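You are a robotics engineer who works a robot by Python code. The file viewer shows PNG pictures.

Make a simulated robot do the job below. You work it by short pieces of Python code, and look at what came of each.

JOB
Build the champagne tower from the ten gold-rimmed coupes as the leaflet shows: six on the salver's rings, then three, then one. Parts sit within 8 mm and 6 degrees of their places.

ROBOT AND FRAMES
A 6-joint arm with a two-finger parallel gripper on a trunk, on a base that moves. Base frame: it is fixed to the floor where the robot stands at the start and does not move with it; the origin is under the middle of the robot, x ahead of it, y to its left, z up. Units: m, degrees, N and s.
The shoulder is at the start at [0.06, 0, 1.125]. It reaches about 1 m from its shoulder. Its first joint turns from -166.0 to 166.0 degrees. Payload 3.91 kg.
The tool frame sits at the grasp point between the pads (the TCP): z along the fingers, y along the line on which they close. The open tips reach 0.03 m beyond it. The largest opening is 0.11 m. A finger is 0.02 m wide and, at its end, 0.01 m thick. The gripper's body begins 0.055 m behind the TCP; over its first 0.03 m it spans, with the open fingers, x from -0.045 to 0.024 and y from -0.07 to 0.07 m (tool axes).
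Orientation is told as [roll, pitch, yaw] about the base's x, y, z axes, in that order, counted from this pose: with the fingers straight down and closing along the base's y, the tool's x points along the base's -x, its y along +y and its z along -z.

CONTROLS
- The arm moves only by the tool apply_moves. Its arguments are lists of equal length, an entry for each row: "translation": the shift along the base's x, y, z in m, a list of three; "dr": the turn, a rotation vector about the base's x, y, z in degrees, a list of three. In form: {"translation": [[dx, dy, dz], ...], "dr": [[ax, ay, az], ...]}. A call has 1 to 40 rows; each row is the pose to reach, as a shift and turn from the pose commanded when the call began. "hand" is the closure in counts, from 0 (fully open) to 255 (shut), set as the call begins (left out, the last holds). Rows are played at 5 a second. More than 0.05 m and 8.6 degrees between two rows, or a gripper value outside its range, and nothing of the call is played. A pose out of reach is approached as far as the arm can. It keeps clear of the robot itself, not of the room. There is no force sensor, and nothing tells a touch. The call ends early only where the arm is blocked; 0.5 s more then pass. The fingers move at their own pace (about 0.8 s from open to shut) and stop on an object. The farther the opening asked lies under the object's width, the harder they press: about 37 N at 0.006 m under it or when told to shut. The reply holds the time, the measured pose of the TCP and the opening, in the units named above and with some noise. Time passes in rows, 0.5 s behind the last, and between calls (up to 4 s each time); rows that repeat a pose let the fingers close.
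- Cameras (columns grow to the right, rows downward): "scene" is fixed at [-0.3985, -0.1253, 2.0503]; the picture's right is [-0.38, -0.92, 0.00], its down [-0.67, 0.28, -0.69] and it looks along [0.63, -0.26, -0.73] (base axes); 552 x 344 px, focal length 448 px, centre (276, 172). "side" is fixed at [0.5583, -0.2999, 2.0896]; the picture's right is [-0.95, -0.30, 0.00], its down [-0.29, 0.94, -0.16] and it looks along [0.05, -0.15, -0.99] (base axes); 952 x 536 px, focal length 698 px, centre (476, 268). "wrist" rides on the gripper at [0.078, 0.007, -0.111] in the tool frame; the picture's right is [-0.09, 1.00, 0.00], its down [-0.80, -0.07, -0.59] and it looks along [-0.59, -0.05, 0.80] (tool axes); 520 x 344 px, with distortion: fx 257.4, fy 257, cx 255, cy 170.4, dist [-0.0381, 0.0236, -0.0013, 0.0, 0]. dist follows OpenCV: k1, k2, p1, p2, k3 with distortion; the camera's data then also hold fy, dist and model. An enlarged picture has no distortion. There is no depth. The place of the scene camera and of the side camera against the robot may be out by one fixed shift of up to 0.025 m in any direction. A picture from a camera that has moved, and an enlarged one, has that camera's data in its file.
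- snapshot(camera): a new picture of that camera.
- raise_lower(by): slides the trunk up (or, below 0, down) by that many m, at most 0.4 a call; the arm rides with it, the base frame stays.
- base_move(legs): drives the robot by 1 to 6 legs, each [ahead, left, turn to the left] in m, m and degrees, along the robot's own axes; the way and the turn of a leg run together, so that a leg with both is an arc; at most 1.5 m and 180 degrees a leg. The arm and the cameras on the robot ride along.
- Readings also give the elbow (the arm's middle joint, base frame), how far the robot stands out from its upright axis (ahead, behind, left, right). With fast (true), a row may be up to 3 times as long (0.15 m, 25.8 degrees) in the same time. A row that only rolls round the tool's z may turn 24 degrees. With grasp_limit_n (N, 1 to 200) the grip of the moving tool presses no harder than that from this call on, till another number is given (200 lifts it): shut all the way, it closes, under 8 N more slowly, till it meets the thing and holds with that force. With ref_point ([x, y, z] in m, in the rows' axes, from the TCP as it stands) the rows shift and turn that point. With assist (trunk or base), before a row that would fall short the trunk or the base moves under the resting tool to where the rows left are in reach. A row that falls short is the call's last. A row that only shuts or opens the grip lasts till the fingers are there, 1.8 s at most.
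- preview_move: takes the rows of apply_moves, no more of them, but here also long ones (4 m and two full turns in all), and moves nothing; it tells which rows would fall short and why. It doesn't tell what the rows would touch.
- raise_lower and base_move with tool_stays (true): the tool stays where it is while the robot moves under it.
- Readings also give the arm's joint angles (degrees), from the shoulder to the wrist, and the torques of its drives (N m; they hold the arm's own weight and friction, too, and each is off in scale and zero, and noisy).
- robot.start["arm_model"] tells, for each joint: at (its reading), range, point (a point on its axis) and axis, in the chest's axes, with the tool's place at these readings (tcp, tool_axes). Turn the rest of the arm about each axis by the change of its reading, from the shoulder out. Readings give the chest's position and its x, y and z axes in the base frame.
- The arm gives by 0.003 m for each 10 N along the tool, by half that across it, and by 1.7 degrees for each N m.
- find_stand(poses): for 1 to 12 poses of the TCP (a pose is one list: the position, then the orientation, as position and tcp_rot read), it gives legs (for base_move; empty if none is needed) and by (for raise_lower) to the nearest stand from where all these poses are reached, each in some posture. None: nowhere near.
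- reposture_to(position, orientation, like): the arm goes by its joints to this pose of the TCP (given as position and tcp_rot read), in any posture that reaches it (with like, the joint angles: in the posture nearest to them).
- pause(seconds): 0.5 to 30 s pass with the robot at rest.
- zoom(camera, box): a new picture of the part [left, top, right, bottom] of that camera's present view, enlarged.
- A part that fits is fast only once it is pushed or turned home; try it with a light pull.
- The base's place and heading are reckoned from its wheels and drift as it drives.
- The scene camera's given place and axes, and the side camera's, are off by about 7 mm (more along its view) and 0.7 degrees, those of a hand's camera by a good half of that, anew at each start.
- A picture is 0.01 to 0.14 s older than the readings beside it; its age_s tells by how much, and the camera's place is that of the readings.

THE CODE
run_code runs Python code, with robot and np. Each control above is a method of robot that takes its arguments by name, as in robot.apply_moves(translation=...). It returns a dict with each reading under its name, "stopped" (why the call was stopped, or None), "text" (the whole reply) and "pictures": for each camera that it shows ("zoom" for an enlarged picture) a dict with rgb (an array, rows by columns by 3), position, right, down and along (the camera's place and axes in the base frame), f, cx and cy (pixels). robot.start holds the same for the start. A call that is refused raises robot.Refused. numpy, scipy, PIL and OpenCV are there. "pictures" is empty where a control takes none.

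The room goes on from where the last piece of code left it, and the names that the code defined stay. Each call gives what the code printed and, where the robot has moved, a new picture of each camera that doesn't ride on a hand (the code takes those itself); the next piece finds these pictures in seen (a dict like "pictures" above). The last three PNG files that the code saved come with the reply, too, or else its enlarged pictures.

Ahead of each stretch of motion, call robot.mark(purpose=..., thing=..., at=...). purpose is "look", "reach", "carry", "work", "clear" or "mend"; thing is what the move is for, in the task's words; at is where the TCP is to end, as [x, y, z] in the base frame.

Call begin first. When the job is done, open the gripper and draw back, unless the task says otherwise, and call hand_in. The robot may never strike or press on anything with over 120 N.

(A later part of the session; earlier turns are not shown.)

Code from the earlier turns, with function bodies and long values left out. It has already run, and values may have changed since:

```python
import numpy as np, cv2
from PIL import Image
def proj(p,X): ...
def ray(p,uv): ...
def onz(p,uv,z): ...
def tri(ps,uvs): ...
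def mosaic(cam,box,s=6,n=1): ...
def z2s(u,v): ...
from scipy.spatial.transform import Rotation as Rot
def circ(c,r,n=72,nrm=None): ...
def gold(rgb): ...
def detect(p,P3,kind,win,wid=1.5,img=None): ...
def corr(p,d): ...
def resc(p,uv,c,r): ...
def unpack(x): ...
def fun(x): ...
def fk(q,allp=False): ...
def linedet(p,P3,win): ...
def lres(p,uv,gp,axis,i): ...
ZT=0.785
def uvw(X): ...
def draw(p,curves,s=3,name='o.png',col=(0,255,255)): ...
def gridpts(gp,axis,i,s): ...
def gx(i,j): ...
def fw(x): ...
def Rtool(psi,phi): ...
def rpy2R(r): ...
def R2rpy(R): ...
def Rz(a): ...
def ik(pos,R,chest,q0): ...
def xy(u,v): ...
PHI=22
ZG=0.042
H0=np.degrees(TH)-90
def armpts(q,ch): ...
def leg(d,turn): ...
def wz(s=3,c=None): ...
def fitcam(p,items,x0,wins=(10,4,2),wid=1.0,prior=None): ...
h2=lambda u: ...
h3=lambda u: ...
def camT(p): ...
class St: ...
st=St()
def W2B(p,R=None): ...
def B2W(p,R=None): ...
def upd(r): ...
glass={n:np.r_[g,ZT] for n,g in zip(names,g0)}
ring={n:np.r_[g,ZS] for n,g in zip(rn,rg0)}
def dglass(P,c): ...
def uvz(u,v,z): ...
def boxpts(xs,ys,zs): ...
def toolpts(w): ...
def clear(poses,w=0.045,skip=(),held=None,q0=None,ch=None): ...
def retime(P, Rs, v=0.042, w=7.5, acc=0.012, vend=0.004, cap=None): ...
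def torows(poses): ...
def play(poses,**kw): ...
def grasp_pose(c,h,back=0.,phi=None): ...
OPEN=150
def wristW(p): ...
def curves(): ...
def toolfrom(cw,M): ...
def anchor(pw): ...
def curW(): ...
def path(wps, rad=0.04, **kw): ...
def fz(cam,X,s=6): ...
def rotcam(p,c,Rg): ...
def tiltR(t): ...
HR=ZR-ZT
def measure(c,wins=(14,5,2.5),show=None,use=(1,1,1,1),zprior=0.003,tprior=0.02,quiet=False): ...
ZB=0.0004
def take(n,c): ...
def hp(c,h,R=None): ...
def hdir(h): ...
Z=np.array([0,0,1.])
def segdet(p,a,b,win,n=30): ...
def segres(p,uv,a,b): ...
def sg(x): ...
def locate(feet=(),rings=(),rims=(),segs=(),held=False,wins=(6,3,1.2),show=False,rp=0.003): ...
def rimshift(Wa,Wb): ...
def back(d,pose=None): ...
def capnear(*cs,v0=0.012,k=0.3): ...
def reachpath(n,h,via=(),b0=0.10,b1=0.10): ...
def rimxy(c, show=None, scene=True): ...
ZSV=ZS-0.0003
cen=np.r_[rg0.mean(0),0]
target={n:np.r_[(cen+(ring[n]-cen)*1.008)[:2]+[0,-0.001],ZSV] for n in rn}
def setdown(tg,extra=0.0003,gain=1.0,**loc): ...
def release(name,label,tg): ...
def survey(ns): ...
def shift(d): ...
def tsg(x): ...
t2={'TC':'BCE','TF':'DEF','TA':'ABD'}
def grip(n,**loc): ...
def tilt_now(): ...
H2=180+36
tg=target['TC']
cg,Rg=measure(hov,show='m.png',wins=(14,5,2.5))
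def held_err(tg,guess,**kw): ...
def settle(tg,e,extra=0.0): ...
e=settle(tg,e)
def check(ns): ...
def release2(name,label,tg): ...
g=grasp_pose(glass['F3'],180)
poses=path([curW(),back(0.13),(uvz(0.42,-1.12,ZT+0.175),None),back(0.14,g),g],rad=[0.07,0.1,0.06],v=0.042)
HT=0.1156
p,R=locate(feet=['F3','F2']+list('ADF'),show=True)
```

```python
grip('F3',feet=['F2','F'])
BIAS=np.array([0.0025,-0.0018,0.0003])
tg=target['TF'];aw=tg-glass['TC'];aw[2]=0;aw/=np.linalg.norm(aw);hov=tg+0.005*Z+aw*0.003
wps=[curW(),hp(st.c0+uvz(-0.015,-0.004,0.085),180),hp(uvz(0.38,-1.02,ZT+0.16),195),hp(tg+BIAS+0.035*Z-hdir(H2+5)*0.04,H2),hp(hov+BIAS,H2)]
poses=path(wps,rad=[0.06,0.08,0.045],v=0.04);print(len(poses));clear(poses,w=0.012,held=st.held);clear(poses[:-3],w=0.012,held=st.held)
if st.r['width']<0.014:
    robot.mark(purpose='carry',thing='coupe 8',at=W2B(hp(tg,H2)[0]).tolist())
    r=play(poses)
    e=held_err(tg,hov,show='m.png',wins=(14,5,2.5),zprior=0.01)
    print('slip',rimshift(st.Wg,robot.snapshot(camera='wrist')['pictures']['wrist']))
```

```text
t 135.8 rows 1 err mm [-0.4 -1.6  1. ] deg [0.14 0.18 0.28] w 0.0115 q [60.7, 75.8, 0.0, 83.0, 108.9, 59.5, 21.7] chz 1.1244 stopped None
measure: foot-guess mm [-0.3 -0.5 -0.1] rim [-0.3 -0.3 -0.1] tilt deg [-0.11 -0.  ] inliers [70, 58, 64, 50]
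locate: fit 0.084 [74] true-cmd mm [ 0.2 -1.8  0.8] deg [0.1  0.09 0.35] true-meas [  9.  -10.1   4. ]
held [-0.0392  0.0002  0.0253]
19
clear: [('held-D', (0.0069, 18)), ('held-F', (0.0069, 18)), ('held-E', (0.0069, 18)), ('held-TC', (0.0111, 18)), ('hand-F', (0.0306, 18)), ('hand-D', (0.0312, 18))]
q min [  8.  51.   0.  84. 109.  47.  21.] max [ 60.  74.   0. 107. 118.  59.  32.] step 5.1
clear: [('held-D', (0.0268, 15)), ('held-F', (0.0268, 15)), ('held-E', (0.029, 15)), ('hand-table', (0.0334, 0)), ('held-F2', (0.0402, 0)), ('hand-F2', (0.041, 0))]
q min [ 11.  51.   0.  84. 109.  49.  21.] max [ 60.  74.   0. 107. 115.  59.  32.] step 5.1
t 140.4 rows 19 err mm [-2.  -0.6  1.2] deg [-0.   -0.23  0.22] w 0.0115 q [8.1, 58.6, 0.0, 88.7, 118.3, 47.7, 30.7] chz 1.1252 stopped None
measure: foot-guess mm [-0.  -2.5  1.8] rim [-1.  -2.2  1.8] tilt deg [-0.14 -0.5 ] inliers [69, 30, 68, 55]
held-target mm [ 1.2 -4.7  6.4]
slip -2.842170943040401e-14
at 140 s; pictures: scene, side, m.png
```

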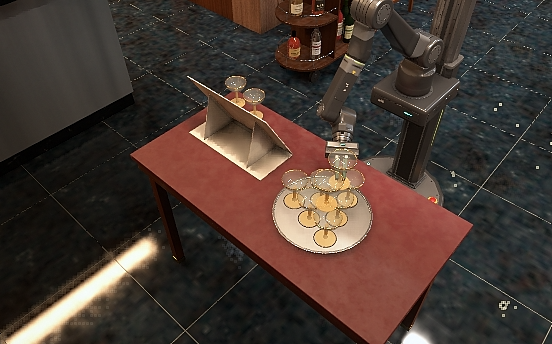

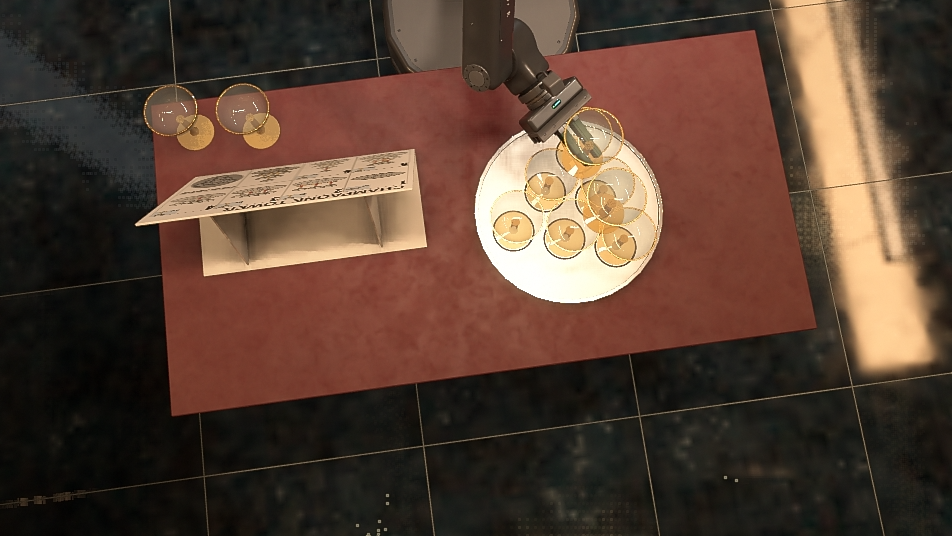

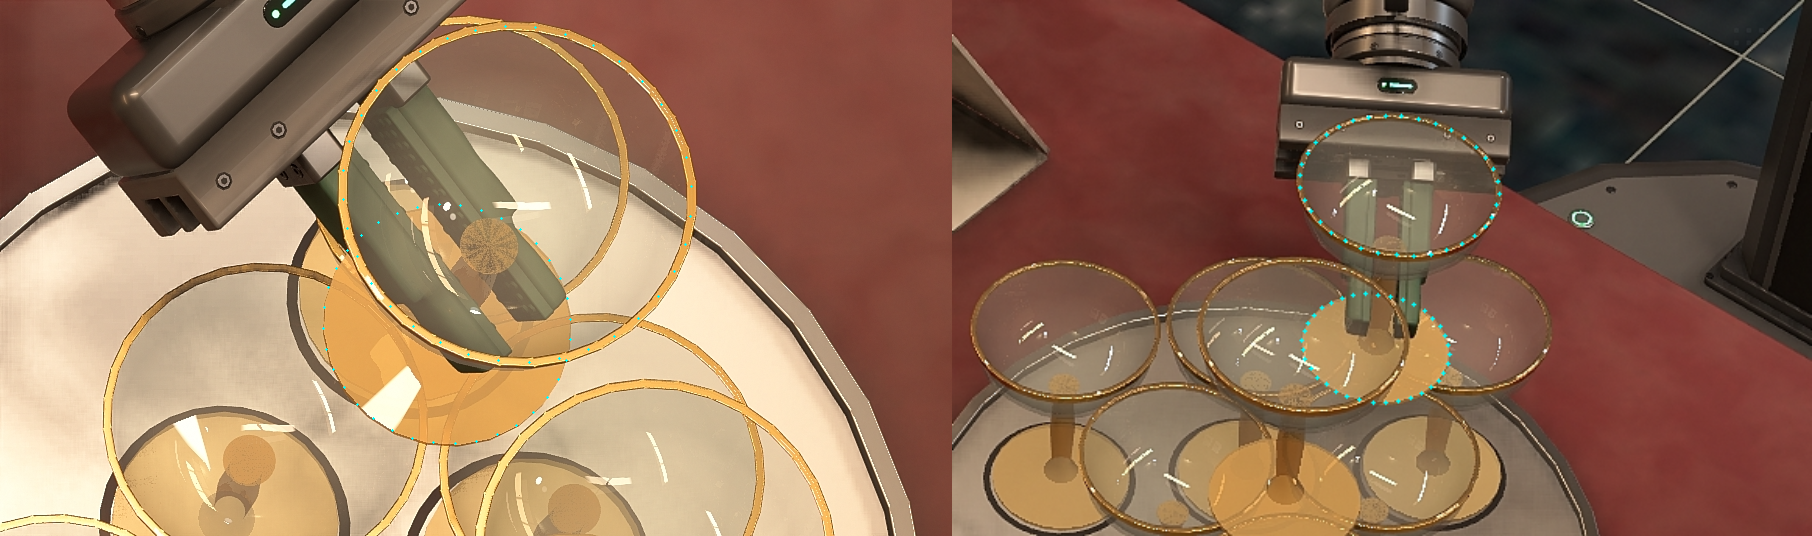

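```python
def held_err(tg,guess,**kw):
    cg,Rg=measure(guess,**kw);mid=cg+Rg@[0,0,HR*0.6]
    st.cg=cg;st.tilt=Rot.from_matrix(Rg).as_rotvec();st.mid=mid;e=np.r_[mid[:2],cg[2]-ZB]-tg;print('held-target mm',(e*1000).round(1));return e
def settle(tg,e,extra=0.0,gain=0.9):
    d=-e*[gain,gain,1];d[2]-=extra;tq0=np.array(st.r['joint torques']);p,R=curW();rows=[]
    for a,b in((0.7,0.3),(1,0.7),(1,0.92),(1,1)):
        Q=Rot.from_rotvec(-0.7*a*st.tilt).as_matrix();rows.append((st.mid+Q@(p-st.mid)+d*[a,a,b],Q@R))
    r=play(rows);e=held_err(tg,tg+[0,0,ZB],wins=(8,4,2.5),show='m.png',zprior=0.01)
    st.W=robot.snapshot(camera='wrist')['pictures']['wrist'];print('slip',round(rimshift(st.Wg,st.W),1),'dtq',(np.array(r['joint torques'])-tq0).round(1));return e
e=held_err(tg,st.cg,wins=(5,2.5),zprior=0.01)
e=settle(tg,e);check(['TC','D','E','F'])
if abs(e[2])<0.0009 and np.linalg.norm(e[:2])<0.002:
    release2('TF','coupe 8',tg);check(['TC','D','E','F'])
```

```text
measure: foot-guess mm [-0.  -0.   0.1] rim [-1.   0.3  0. ] tilt deg [-0.16 -0.48] inliers [69, 27, 65, 56]
held-target mm [ 1.2 -4.7  6.5]
t 141.3 rows 4 err mm [-0.3 -0.1  0.7] deg [ 0.04 -0.2   0.21] w 0.0115 q [8.3, 59.8, 0.0, 87.8, 118.6, 48.4, 30.3] chz 1.1252 stopped None
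measure: foot-guess mm [ 1.5 -0.5  0.1] rim [ 1.6 -0.6  0.1] tilt deg [0.01 0.01] inliers [70, 36, 64, 56]
held-target mm [ 1.6 -0.5  0.1]
slip -0.0 dtq [-0.8  1.3 -0.2  0.8 -0.1 -0.3 -0. ]
TC [-0.  -0.1 -0.1]; D [ 0.  -0.2 -0.1]; E [-0.   0.  -0.2]; F [-0.2  0.1 -0.1]; 
t 142.1 rows 1 err mm [-1.7 -1.9 -0.8] deg [-0.07 -0.25  0.3 ] w 0.0454 q [8.2, 59.9, 0.0, 87.8, 118.6, 48.3, 30.3] chz 1.1252 stopped None
measure: foot-guess mm [-0.2 -0.1 -0.2] rim [-0.4  0.1 -0.2] tilt deg [-0.09 -0.07] inliers [71, 26, 67, 48]
released: shift px -1.0 off target mm [ 1.2 -0.4 -0.1]
TC [-0.  -0.1 -0.1]; D [ 0.  -0.2 -0.2]; E [-0.  -0.  -0.3]; F [-0.1 -0.1 -0.1];
at 142 s; pictures: scene, side, m.png
```

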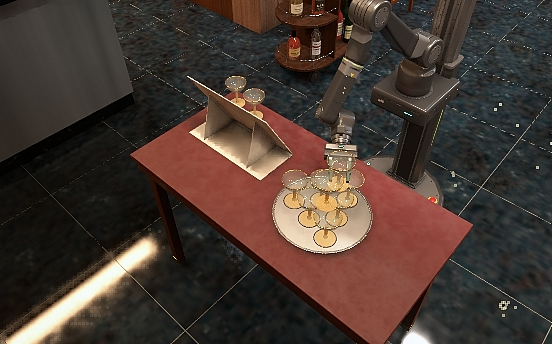

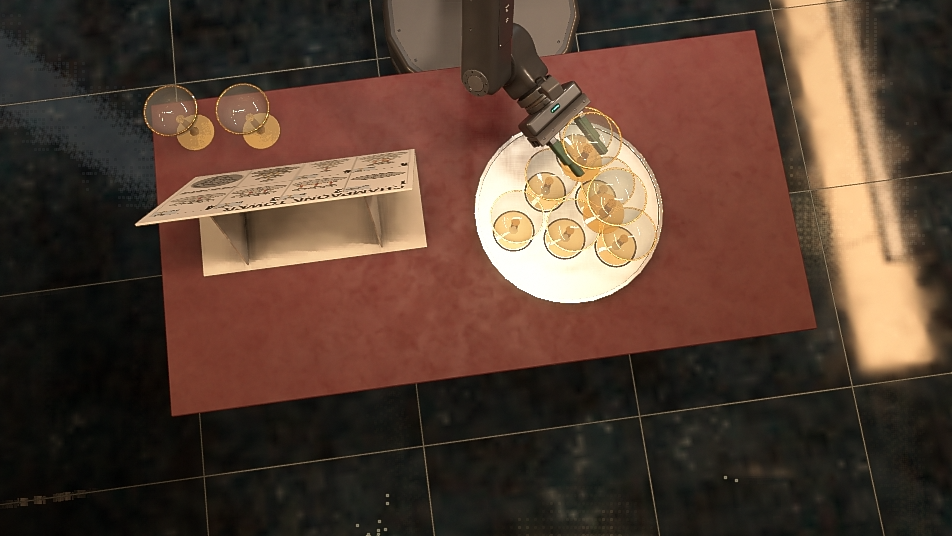

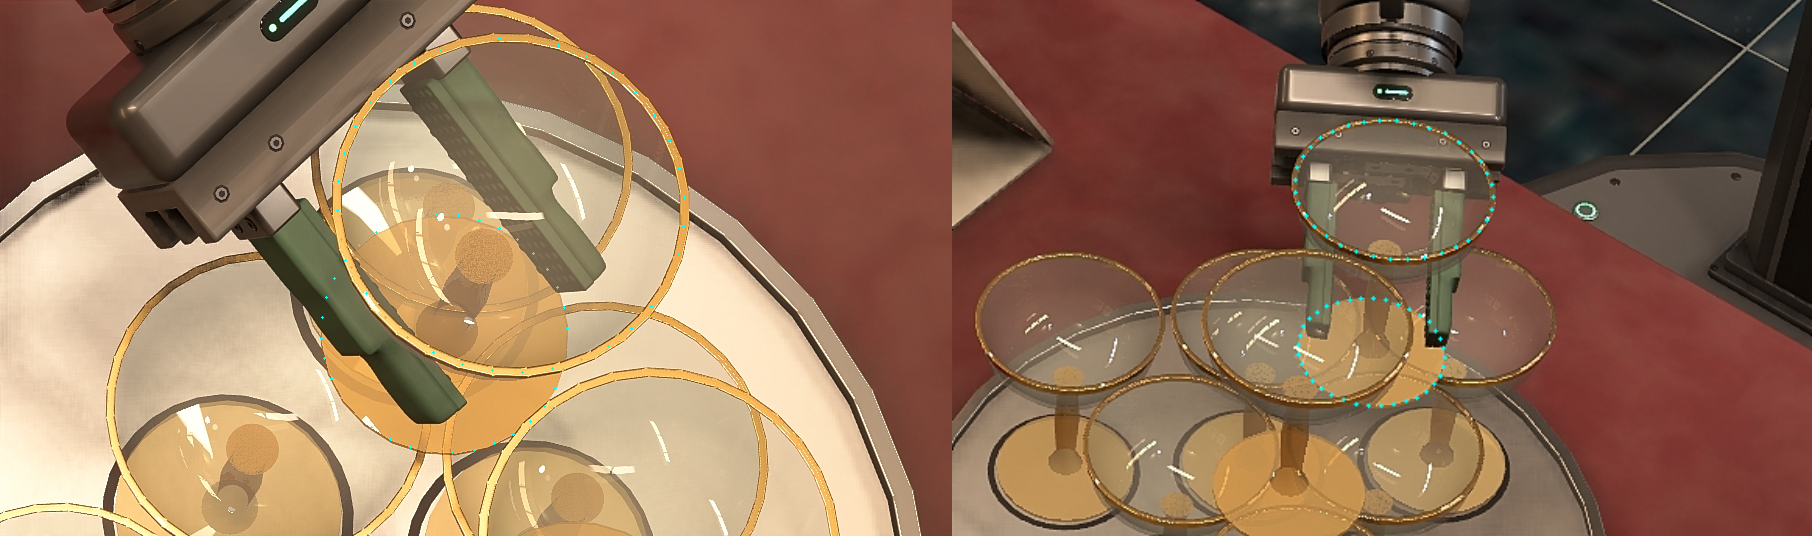

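```python
g=grasp_pose(glass['F2'],176)
poses=path([curW(),back(0.13),(uvz(0.48,-1.12,ZT+0.17),None),back(0.14,g),g],rad=[0.07,0.1,0.06],v=0.042);print(len(poses));clear(poses);clear(poses[4:-4])
robot.mark(purpose='reach',thing='coupe 9',at=W2B(g[0]).tolist())
r=play(poses)
p,R=locate(feet=['F2','F1'],segs=(5,),show=True,rp=0.002)
print('stem in tool',(R.T@(glass['F2']+[0,0,ZG]-p)).round(4));check(['TC','TF','A','D','F'])
```

```text
24
clear: [('hand-F2', (0.0103, 23)), ('hand-TF', (0.015, 0)), ('hand-table', (0.0239, 23)), ('hand-F', (0.0281, 0)), ('hand-D', (0.0283, 0)), ('hand-E', (0.0294, 0))]
q min [ 9. 51.  0. 64. 93. 49. 21.] max [ 75.  79.   0. 106. 119.  64.  40.] step 6.7
clear: [('hand-F2', (0.018, 15)), ('hand-table', (0.0473, 15)), ('hand-F1', (0.0638, 15)), ('hand-TF', (0.0726, 0)), ('hand-F', (0.0794, 0)), ('hand-D', (0.0857, 0))]
q min [23. 51.  0. 70. 93. 57. 21.] max [ 75.  75.   0. 106. 108.  64.  38.] step 6.7
t 148.1 rows 24 err mm [-2.2 -2.   0.3] deg [-0.05  0.14  0.37] w 0.0454 q [64.6, 78.5, 0.0, 64.2, 98.9, 55.5, 40.2] chz 1.1242 stopped None
locate: fit 0.124 [34, 51] true-cmd mm [-0.2 -0.9  1.1] deg [-0.12  0.13  0.27] true-meas [ 8.8 -5.9  5. ]
stem in tool [-0.0007  0.0006  0.0091]
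TC [-0.  -0.1 -0.1]; TF [-0.   0.1  0. ]; A [-0.  -0.  -0.1]; D [-0.  -0.1 -0.2]; F [-0.1 -0.  -0. ];
at 148 s; pictures: scene, side, o.png
```

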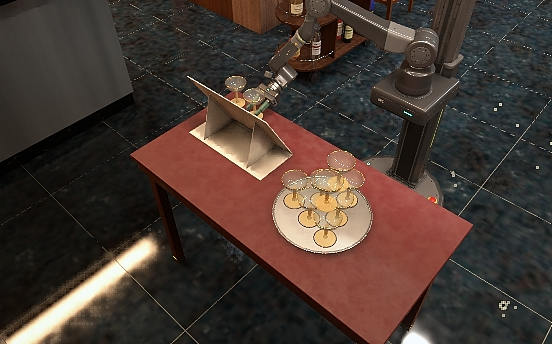

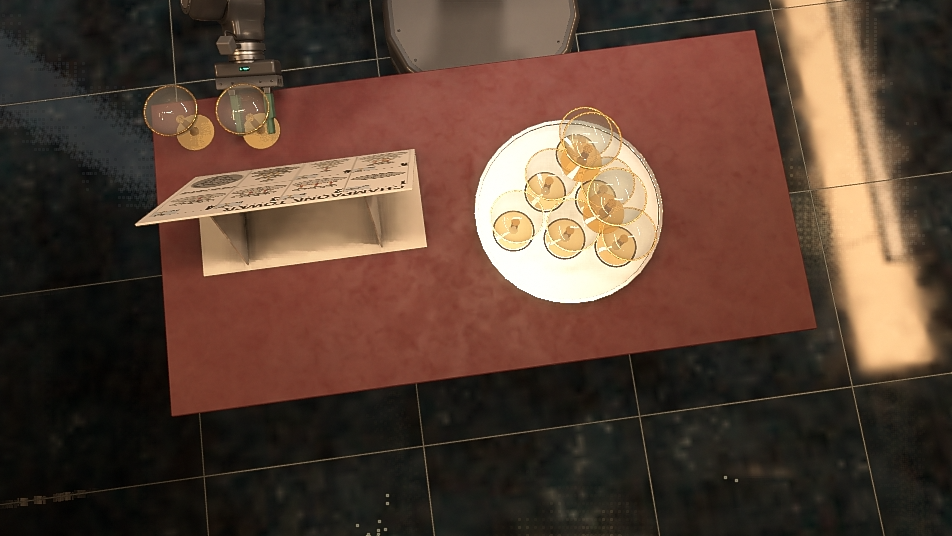

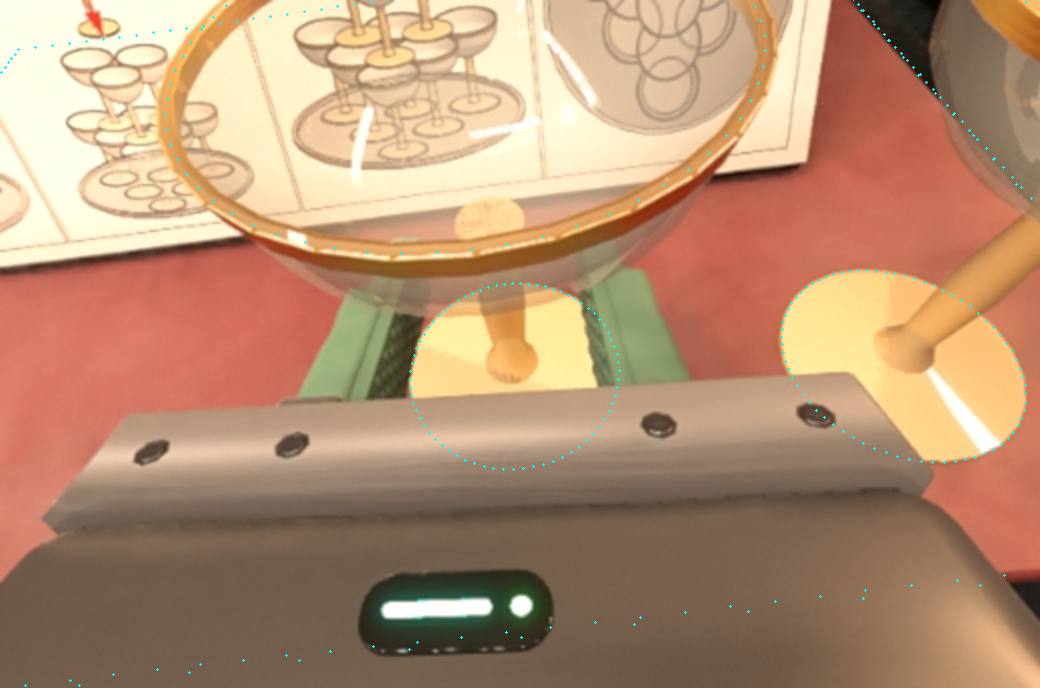

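```python
grip('F2',feet=['F1'],segs=(5,),rp=0.002)
BIAS=np.array([0.0022,-0.0005,-0.0005]);H3=180+44
idl=np.mean([ring[n][:2] for n in t2['TA']],0)
target['TA'][:2]=idl+[0.0013,-0.0006]
tg=target['TA'];print([round(np.linalg.norm((tg-glass[n])[:2]),4) for n in('TC','TF')],np.linalg.norm((glass['TC']-glass['TF'])[:2]))
aw=tg-(glass['TC']+glass['TF'])/2;aw[2]=0;aw/=np.linalg.norm(aw);hov=tg+0.005*Z+aw*0.003
wps=[curW(),hp(st.c0+uvz(-0.02,-0.012,0.075),176),hp(uvz(0.40,-1.03,ZT+0.16),198),hp(tg+BIAS+0.035*Z-hdir(180+55)*0.075,H3-3),hp(hov+BIAS,H3)]
poses=path(wps,rad=[0.06,0.1,0.055],v=0.04);print(len(poses));clear(poses,w=0.012,held=st.held);clear(poses[:-3],w=0.012,held=st.held)
g_=dict(glass);glass.clear();clear(poses,w=0.012,held=st.held);clear([back(d,poses[-1]) for d in(0,0.04,0.08,0.12)]);glass.update(g_)
print(np.array([np.r_[uvw(p+R@st.held),(p+R@st.held)[2]-ZT] for p,R in poses])[::2].round(3))
Image.fromarray(st.Wg['rgb']).save('o.png')
```

```text
t 150.7 rows 2 err mm [-2.2 -1.7 -0.6] deg [-0.06  0.18  0.26] w 0.0116 q [64.7, 78.5, 0.0, 64.0, 98.7, 55.4, 40.5] chz 1.1242 stopped None
measure: foot-guess mm [0.6 0.1 0.2] rim [0.5 0.4 0.2] tilt deg [-0.16 -0.02] inliers [62, 56, 66, 27]
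locate: fit 0.118 [56] true-cmd mm [0.6 1.3 1.5] deg [-1.22  0.14  0.3 ] true-meas [ 9.6 -4.   6.3]
held [-0.0403 -0.0005  0.024 ]
[np.float64(0.0991), np.float64(0.0993)] 0.0994135883823639
21
clear: [('held-A', (0.0061, 20)), ('held-D', (0.0061, 20)), ('held-B', (0.0061, 20)), ('held-TF', (0.009, 20)), ('held-TC', (0.0102, 20)), ('hand-TF', (0.0197, 20))]
q min [14. 52.  0. 65. 93. 52. 27.] max [ 65.  77.   0. 101. 104.  59.  53.] step 6.2
clear: [('held-A', (0.0206, 17)), ('held-D', (0.0206, 17)), ('held-TF', (0.0233, 17)), ('held-B', (0.0249, 17)), ('hand-F1', (0.0301, 0)), ('hand-table', (0.0334, 0))]
q min [17. 52.  0. 65. 93. 53. 27.] max [ 65.  77.   0. 101. 104.  59.  52.] step 6.2
clear: [('hand-table', (0.0334, 0)), ('hand-leaf', (0.0394, 16)), ('held-leaf', (0.0431, 0)), ('arm-leaf', (0.056, 20)), ('arm-table', (0.1264, 0)), ('held-lip', (0.1357, 18))]
q min [14. 52.  0. 65. 93. 52. 27.] max [ 65.  77.   0. 101. 104.  59.  53.] step 6.2
clear: [('hand-leaf', (0.0411, 2)), ('arm-leaf', (0.056, 0)), ('hand-lip', (0.1381, 0)), ('hand-table', (0.1499, 0)), ('arm-lip', (0.1946, 0)), ('arm-table', (0.1978, 0))]
q min [14. 56.  0. 68. 88. 52. 50.] max [24. 64.  0. 79. 94. 59. 53.] step 4.1
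[[ 0.717 -1.034  0.008]
 [ 0.695 -1.041  0.058]
 [ 0.626 -1.04   0.096]
 [ 0.549 -1.037  0.118]
 [ 0.471 -1.032  0.14 ]
 [ 0.399 -1.002  0.154]
 [ 0.345 -0.943  0.158]
 [ 0.302 -0.876  0.156]
 [ 0.26  -0.824  0.146]
 [ 0.229 -0.797  0.132]
 [ 0.214 -0.786  0.125]]
at 151 s; pictures: scene, side, o.png
```

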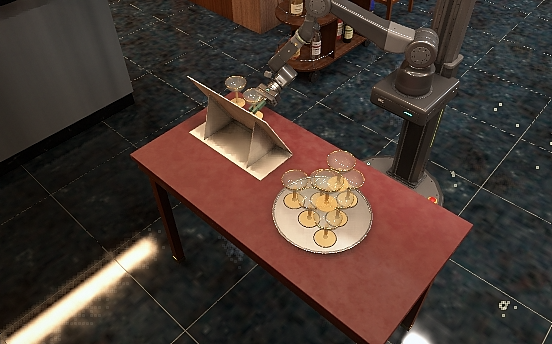

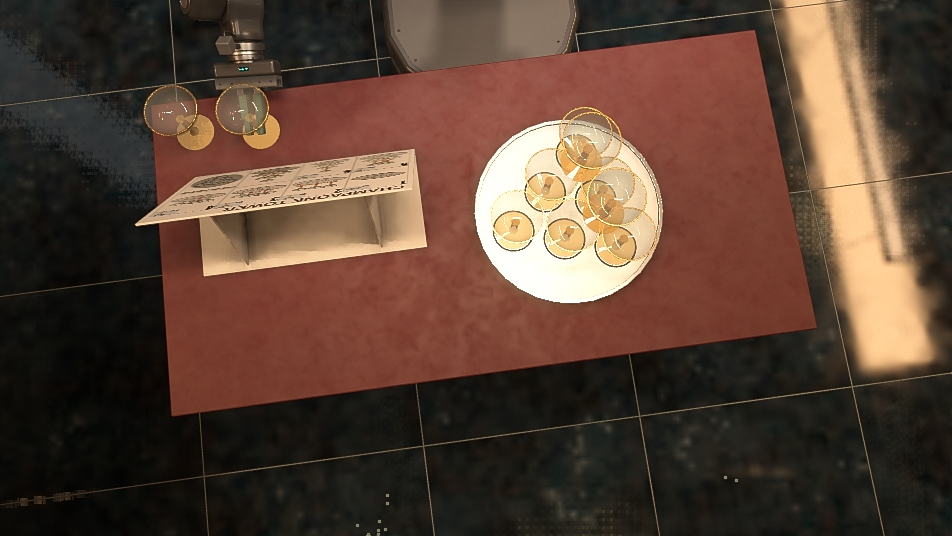

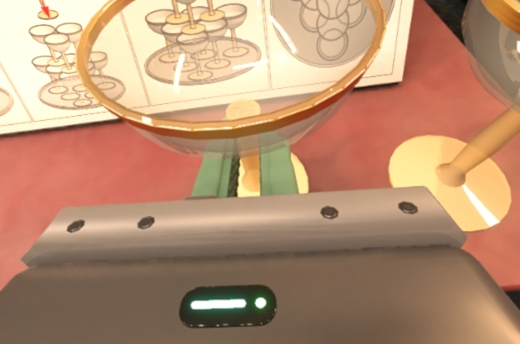

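```python
st.held=np.array([-0.0394,0,0.0248])
wps=[curW(),hp(st.c0+uvz(-0.02,-0.012,0.075),176),hp(uvz(0.39,-1.03,ZT+0.16),198),hp(tg+BIAS+0.037*Z-hdir(180+55)*0.075,H3-3),hp(hov+BIAS,H3)]
poses=path(wps,rad=[0.06,0.1,0.055],v=0.04);clear(poses[:-3],w=0.012,held=st.held)
robot.mark(purpose='carry',thing='coupe 9',at=W2B(hp(tg,H3)[0]).tolist())
r=play(poses)
e=held_err(tg,hov,show='m.png',wins=(12,5,2.5),zprior=0.01)
print('slip',rimshift(st.Wg,robot.snapshot(camera='wrist')['pictures']['wrist']));check(['TC','TF'])
```

```text
clear: [('held-A', (0.0204, 18)), ('held-D', (0.0204, 18)), ('held-TF', (0.022, 18)), ('held-B', (0.0233, 18)), ('hand-F1', (0.0302, 0)), ('hand-table', (0.0327, 0))]
q min [17. 51.  0. 65. 93. 53. 26.] max [ 65.  77.   0. 103. 106.  59.  52.] step 6.0
t 156.2 rows 22 err mm [-1.8 -1.8  0. ] deg [ 0.13 -0.38 -0.05] w 0.0116 q [13.7, 64.0, 0.0, 68.7, 93.9, 51.9, 52.1] chz 1.1254 stopped None
measure: foot-guess mm [0.6 0.4 0.6] rim [-0.4 -0.   0.6] tilt deg [ 0.22 -0.47] inliers [66, 26, 68, 60]
held-target mm [2.3 2.  5.2]
slip -6.000000000000007
TC [-0.  -0.1 -0.1]; TF [-0. -0.  0.];
at 156 s; pictures: scene, side, m.png
```

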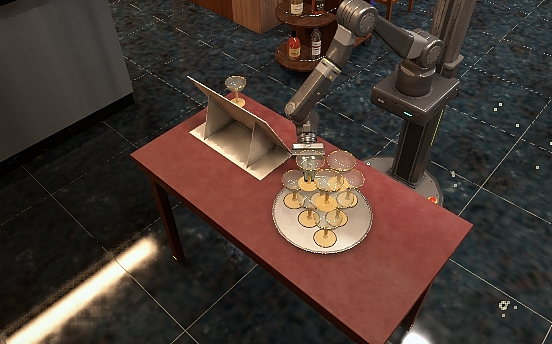

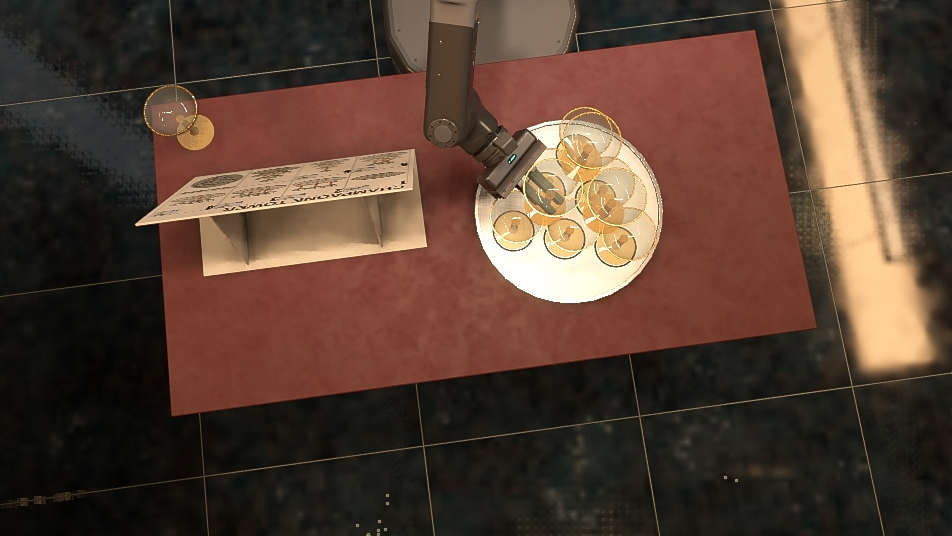

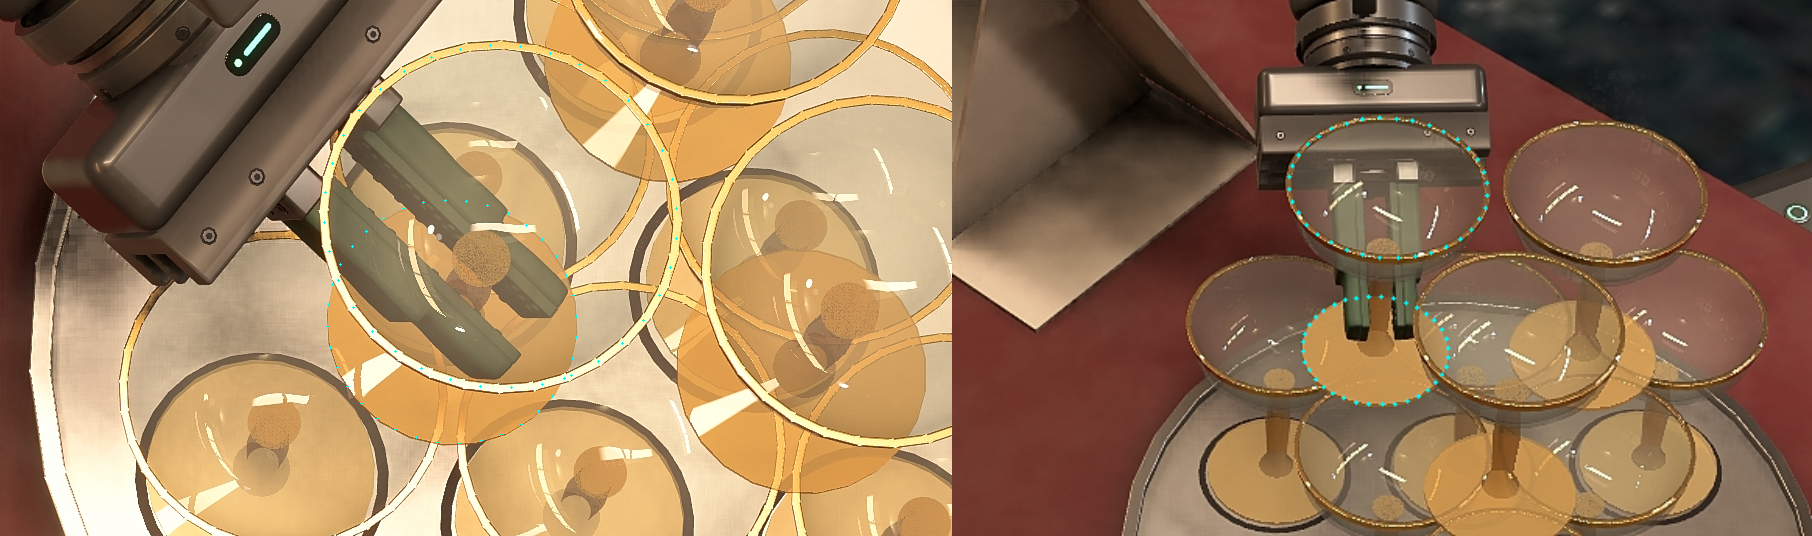

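```python
e=settle(tg,e);check(['TC','TF','A','B','D'])
if abs(e[2])<0.0009 and np.linalg.norm(e[:2])<0.002:
    release2('TA','coupe 9',tg);check(['TC','TF','A','B','D'])
    g=grasp_pose(glass['F1'],172)
    poses=path([curW(),back(0.11),(uvz(0.36,-1.0,ZT+0.2),Rtool(H0+180+30,PHI)),(uvz(0.60,-1.14,ZT+0.15),None),back(0.14,g),g],rad=[0.06,0.08,0.12,0.06],v=0.042);print(len(poses));clear(poses);clear(poses[4:-4])
    print(np.array([np.r_[uvw(p),p[2]-ZT] for p,R in poses])[::2].round(3))
```

```text
t 157.3 rows 4 err mm [ 0.1 -1.3  0.4] deg [-0.01  0.06 -0.06] w 0.0116 q [13.7, 64.6, 0.0, 68.8, 94.8, 52.4, 51.5] chz 1.1254 stopped None
measure: foot-guess mm [ 1.5 -0.4  0.2] rim [ 1.8 -0.1  0.2] tilt deg [-0.19  0.17] inliers [57, 29, 69, 59]
held-target mm [ 1.7 -0.2  0.2]
slip -0.9 dtq [-0.8  0.5 -0.   0.1  0.1 -0.2  0. ]
TC [-0.  -0.1 -0. ]; TF [-0.  0.  0.]; A [ 0.  -0.2 -0.2]; B [-0.  -0.  -0.1]; D [-0.1 -0.1 -0.1]; 
t 158.2 rows 1 err mm [-1.  -0.2  0.1] deg [-0.12 -0.11 -0.07] w 0.0454 q [13.7, 64.7, 0.0, 68.7, 94.8, 52.4, 51.5] chz 1.1254 stopped None
measure: foot-guess mm [-0.6  0.3 -0.2] rim [-0.8  0.4 -0.2] tilt deg [-0.08 -0.14] inliers [68, 26, 70, 58]
released: shift px -4.0 off target mm [ 0.6 -0.  -0.1]
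TC [-0.  -0.1 -0.1]; TF [-0.   0.   0.1]; A [ 0.1 -0.1 -0.3]; B [-0.  -0.1 -0. ]; D [-0.1 -0.1 -0.2]; 
26
clear: [('hand-F1', (0.0103, 25)), ('hand-TA', (0.0161, 0)), ('hand-table', (0.0239, 25)), ('hand-TF', (0.0261, 0)), ('hand-A', (0.0294, 0)), ('hand-D', (0.0295, 0))]
q min [15. 53.  0. 42. 86. 53. 28.] max [78. 85.  0. 99. 96. 64. 59.] step 7.9
clear: [('hand-F1', (0.0184, 17)), ('hand-table', (0.0477, 17)), ('hand-leaf', (0.0509, 0)), ('hand-TA', (0.0763, 0)), ('hand-D', (0.0815, 0)), ('hand-A', (0.0833, 0))]
q min [26. 53.  0. 50. 86. 58. 28.] max [78. 80.  0. 99. 96. 64. 55.] step 7.9
[[ 0.223 -0.799  0.169]
 [ 0.258 -0.835  0.189]
 [ 0.306 -0.9    0.204]
 [ 0.348 -0.97   0.2  ]
 [ 0.407 -1.026  0.19 ]
 [ 0.477 -1.068  0.176]
 [ 0.548 -1.107  0.161]
 [ 0.623 -1.137  0.144]
 [ 0.701 -1.158  0.127]
 [ 0.78  -1.173  0.108]
 [ 0.833 -1.137  0.08 ]
 [ 0.841 -1.088  0.059]
 [ 0.845 -1.059  0.048]]
at 158 s; pictures: scene, side, m.png
```

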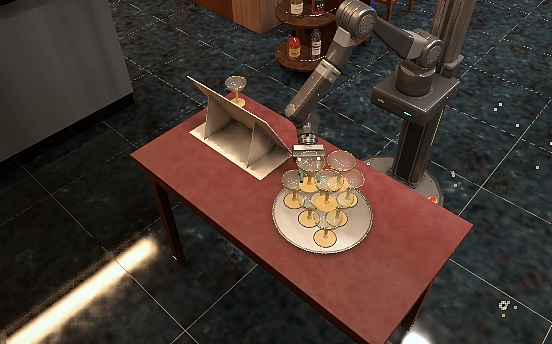

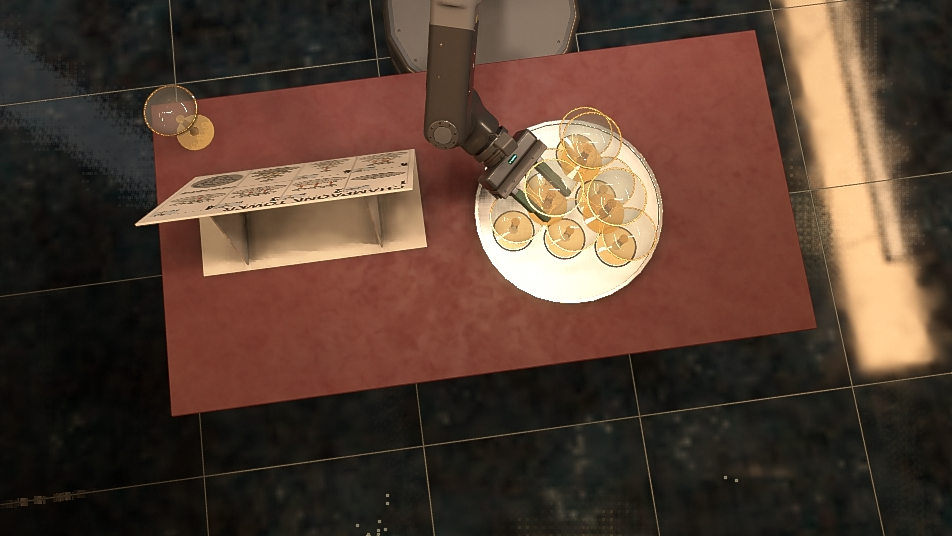

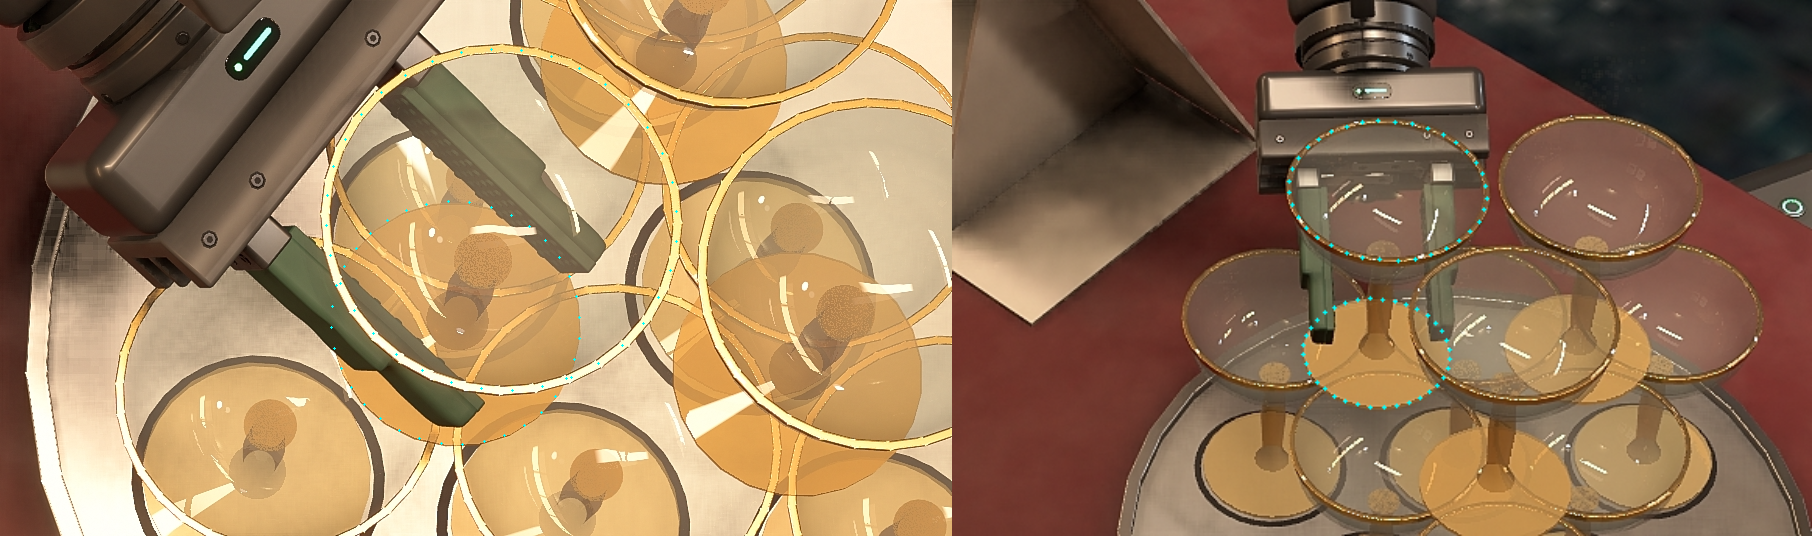

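```python
robot.mark(purpose='reach',thing='coupe 10',at=W2B(g[0]).tolist())
r=play(poses)
p,R=locate(feet=['F1'],segs=(5,),wins=(9,4,2,1.2),show=True,rp=0.001)
print('stem in tool',(R.T@(glass['F1']+[0,0,ZG]-p)).round(4));check(['TC','TF','TA'])
q=fz('side',glass['F1']+[0,0,0.06]);Image.fromarray(q['rgb']).save('m.png')
```

```text
t 164.4 rows 26 err mm [-1.1 -0.5 -1.4] deg [-0.14  0.12  0.27] w 0.0454 q [68.8, 84.7, 0.0, 43.0, 88.3, 54.5, 58.5] chz 1.1255 stopped None
locate: fit 0.301 [25] true-cmd mm [ 3.8 -8.   9.6] deg [-0.08  0.08  0.09] true-meas [ 10.7 -11.5  15.2]
stem in tool [-0.0056 -0.0012  0.0197]
TC [-0.  -0.1 -0.1]; TF [-0.   0.1  0. ]; TA [-0.   0.1  0. ];
at 164 s; pictures: scene, side, o.png, m.png
```

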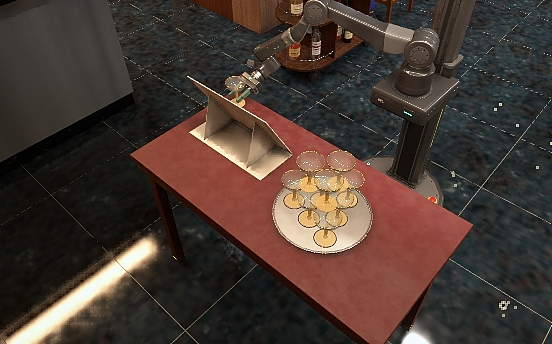

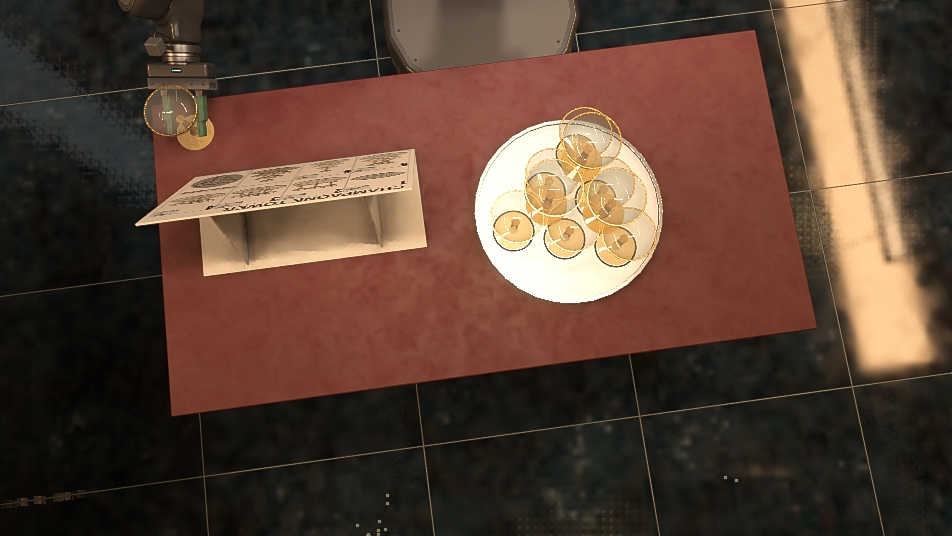

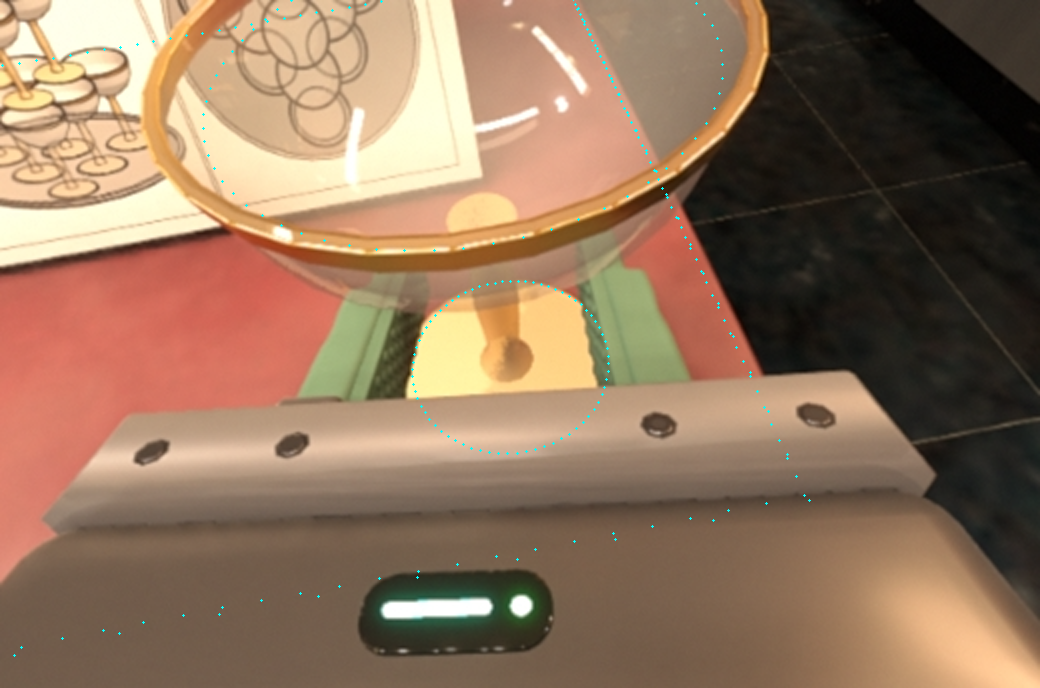

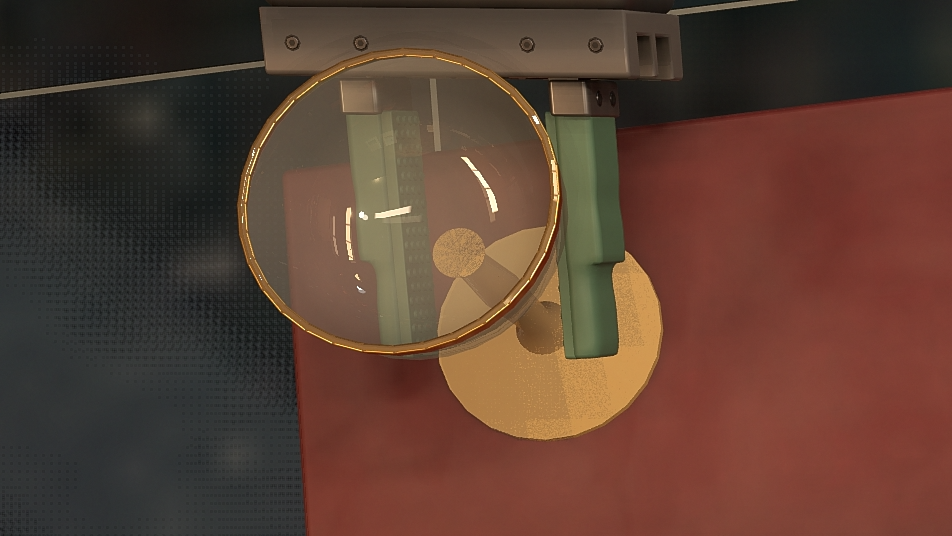

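```python
cp,cR=curW()
r=play([(cp-cR[:,1]*0.001,cR)]*2,hand=255,grasp_limit_n=15)
if r['width']>0.014:r=play([curW()])
measure(glass['F1'],zprior=0.001)
st.held=np.array([-0.0386,0,0.0250]);st.Rg=curW()[1];st.c0=glass.pop('F1');st.Wg=robot.snapshot(camera='wrist')['pictures']['wrist']
tg=target['TOP'].copy();tg[:2]=cen[:2]+[0.0005,-0.0008];tg[2]=np.mean([glass[n][2] for n in t2])+HT;print(tg,((np.mean([glass[n][:2] for n in t2],0)-cen[:2])*1000).round(1))
BIAS=np.array([0.002,-0.001,-0.0005]);H4=180+34
hov=tg+0.006*Z
wps=[curW(),hp(st.c0+uvz(-0.02,-0.015,0.075),172),hp(uvz(0.40,-1.04,ZT+0.275),198),hp(tg+BIAS+0.037*Z-hdir(180+45)*0.03,H4),hp(hov+BIAS,H4)]
poses=path(wps,rad=[0.06,0.12,0.05],v=0.04);print(len(poses));clear(poses,w=0.012,held=st.held);clear(poses[:-3],w=0.012,held=st.held)
print(np.array([np.r_[uvw(p+R@st.held),(p+R@st.held)[2]-ZT] for p,R in poses])[::2].round(3))
print(robot.preview_move(**torows(poses))['text'])
Image.fromarray(st.Wg['rgb']).save('o.png')
```

```text
t 165.8 rows 2 err mm [-0.1 -0.7 -0.6] deg [0.16 0.16 0.08] w 0.0267 q [68.9, 84.6, 0.0, 43.3, 88.6, 54.5, 58.2] chz 1.1255 stopped None
t 166.6 rows 1 err mm [ 0.1 -0.8 -0.4] deg [-0.27 -0.15  0.01] w 0.0119 q [68.8, 84.4, 0.0, 43.4, 88.2, 54.2, 58.3] chz 1.1255 stopped None
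measure: foot-guess mm [ 0.1 -0.5  0.6] rim [-0.4  0.   0.6] tilt deg [-0.24 -0.26] inliers [47, 49, 67, 35]
[ 0.47928426 -0.65613301  1.02069702] [ 1.1 -1.6]
26
clear: [('held-TC', (0.007, 25)), ('held-TA', (0.0071, 25)), ('held-TF', (0.0073, 25)), ('hand-TF', (0.0302, 25)), ('hand-TC', (0.0307, 25)), ('hand-TA', (0.0309, 25))]
q min [ 6. 33.  0. 44. 88. 38. 43.] max [ 69.  83.   0. 104. 102.  58.  59.] step 7.1
clear: [('held-TA', (0.0295, 22)), ('held-TF', (0.0296, 22)), ('held-TC', (0.0303, 22)), ('hand-table', (0.0333, 0)), ('hand-TF', (0.0532, 22)), ('hand-TA', (0.0532, 22))]
q min [ 9. 33.  0. 44. 88. 40. 43.] max [ 69.  83.   0. 104.  99.  58.  59.] step 7.1
[[ 0.843 -1.047  0.009]
 [ 0.822 -1.056  0.06 ]
 [ 0.759 -1.057  0.107]
 [ 0.687 -1.054  0.141]
 [ 0.614 -1.05   0.175]
 [ 0.541 -1.047  0.209]
 [ 0.467 -1.04   0.242]
 [ 0.395 -1.015  0.265]
 [ 0.329 -0.97   0.274]
 [ 0.271 -0.914  0.273]
 [ 0.216 -0.86   0.273]
 [ 0.177 -0.822  0.264]
 [ 0.159 -0.803  0.246]]
every row is in reach
at 167 s; pictures: scene, side, o.png
```

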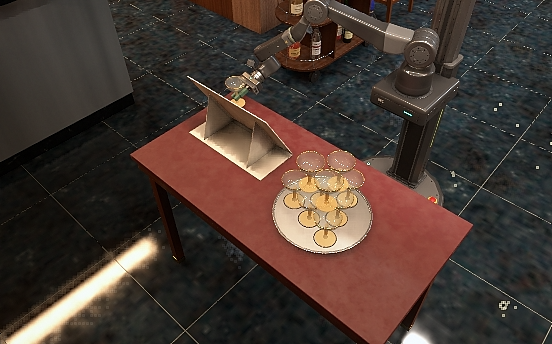

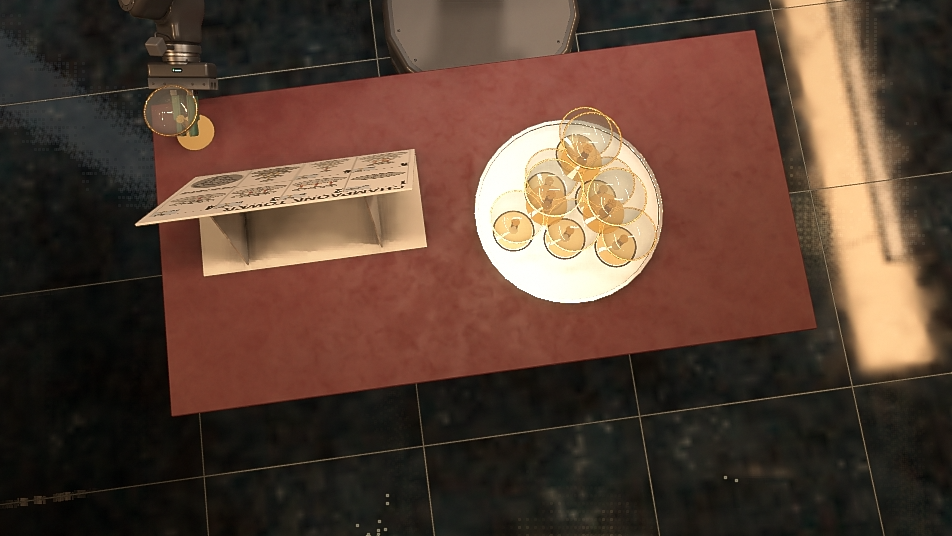

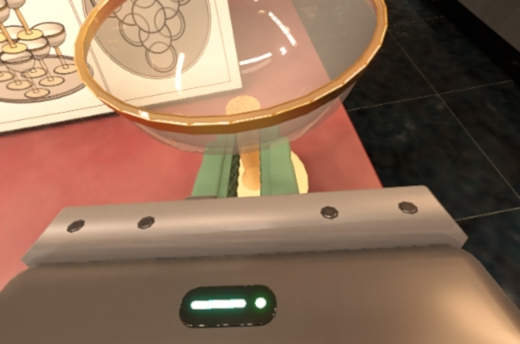

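```python
robot.mark(purpose='carry',thing='coupe 10',at=W2B(hp(tg,H4)[0]).tolist())
r=play(poses)
e=held_err(tg,hov,show='m.png',wins=(14,5,2.5),zprior=0.01)
e=held_err(tg,st.cg,show='m.png',wins=(5,2.5),zprior=0.01);check(['TC','TF','TA'])
```

```text
t 172.8 rows 26 err mm [-0.3 -0.7 -0.7] deg [-0.13 -0.27  0.1 ] w 0.0116 q [6.4, 47.5, 0.0, 79.6, 101.2, 38.4, 57.5] chz 1.1248 stopped None
measure: foot-guess mm [ 0.2 -0.7  0.5] rim [-0.1 -0.5  0.5] tilt deg [-0.1  -0.11] inliers [71, 34, 69, 63]
held-target mm [ 0.  -0.6  6.1]
measure: foot-guess mm [-0. -0.  0.] rim [-0.2  0.2  0. ] tilt deg [-0.11 -0.11] inliers [69, 34, 69, 63]
held-target mm [ 0.  -0.6  6.2]
TC [-0.  -0.1 -0.3]; TF [-0.1  0.1 -0.1]; TA [-0.  -0.1 -0. ];
at 173 s; pictures: scene, side, m.png
```

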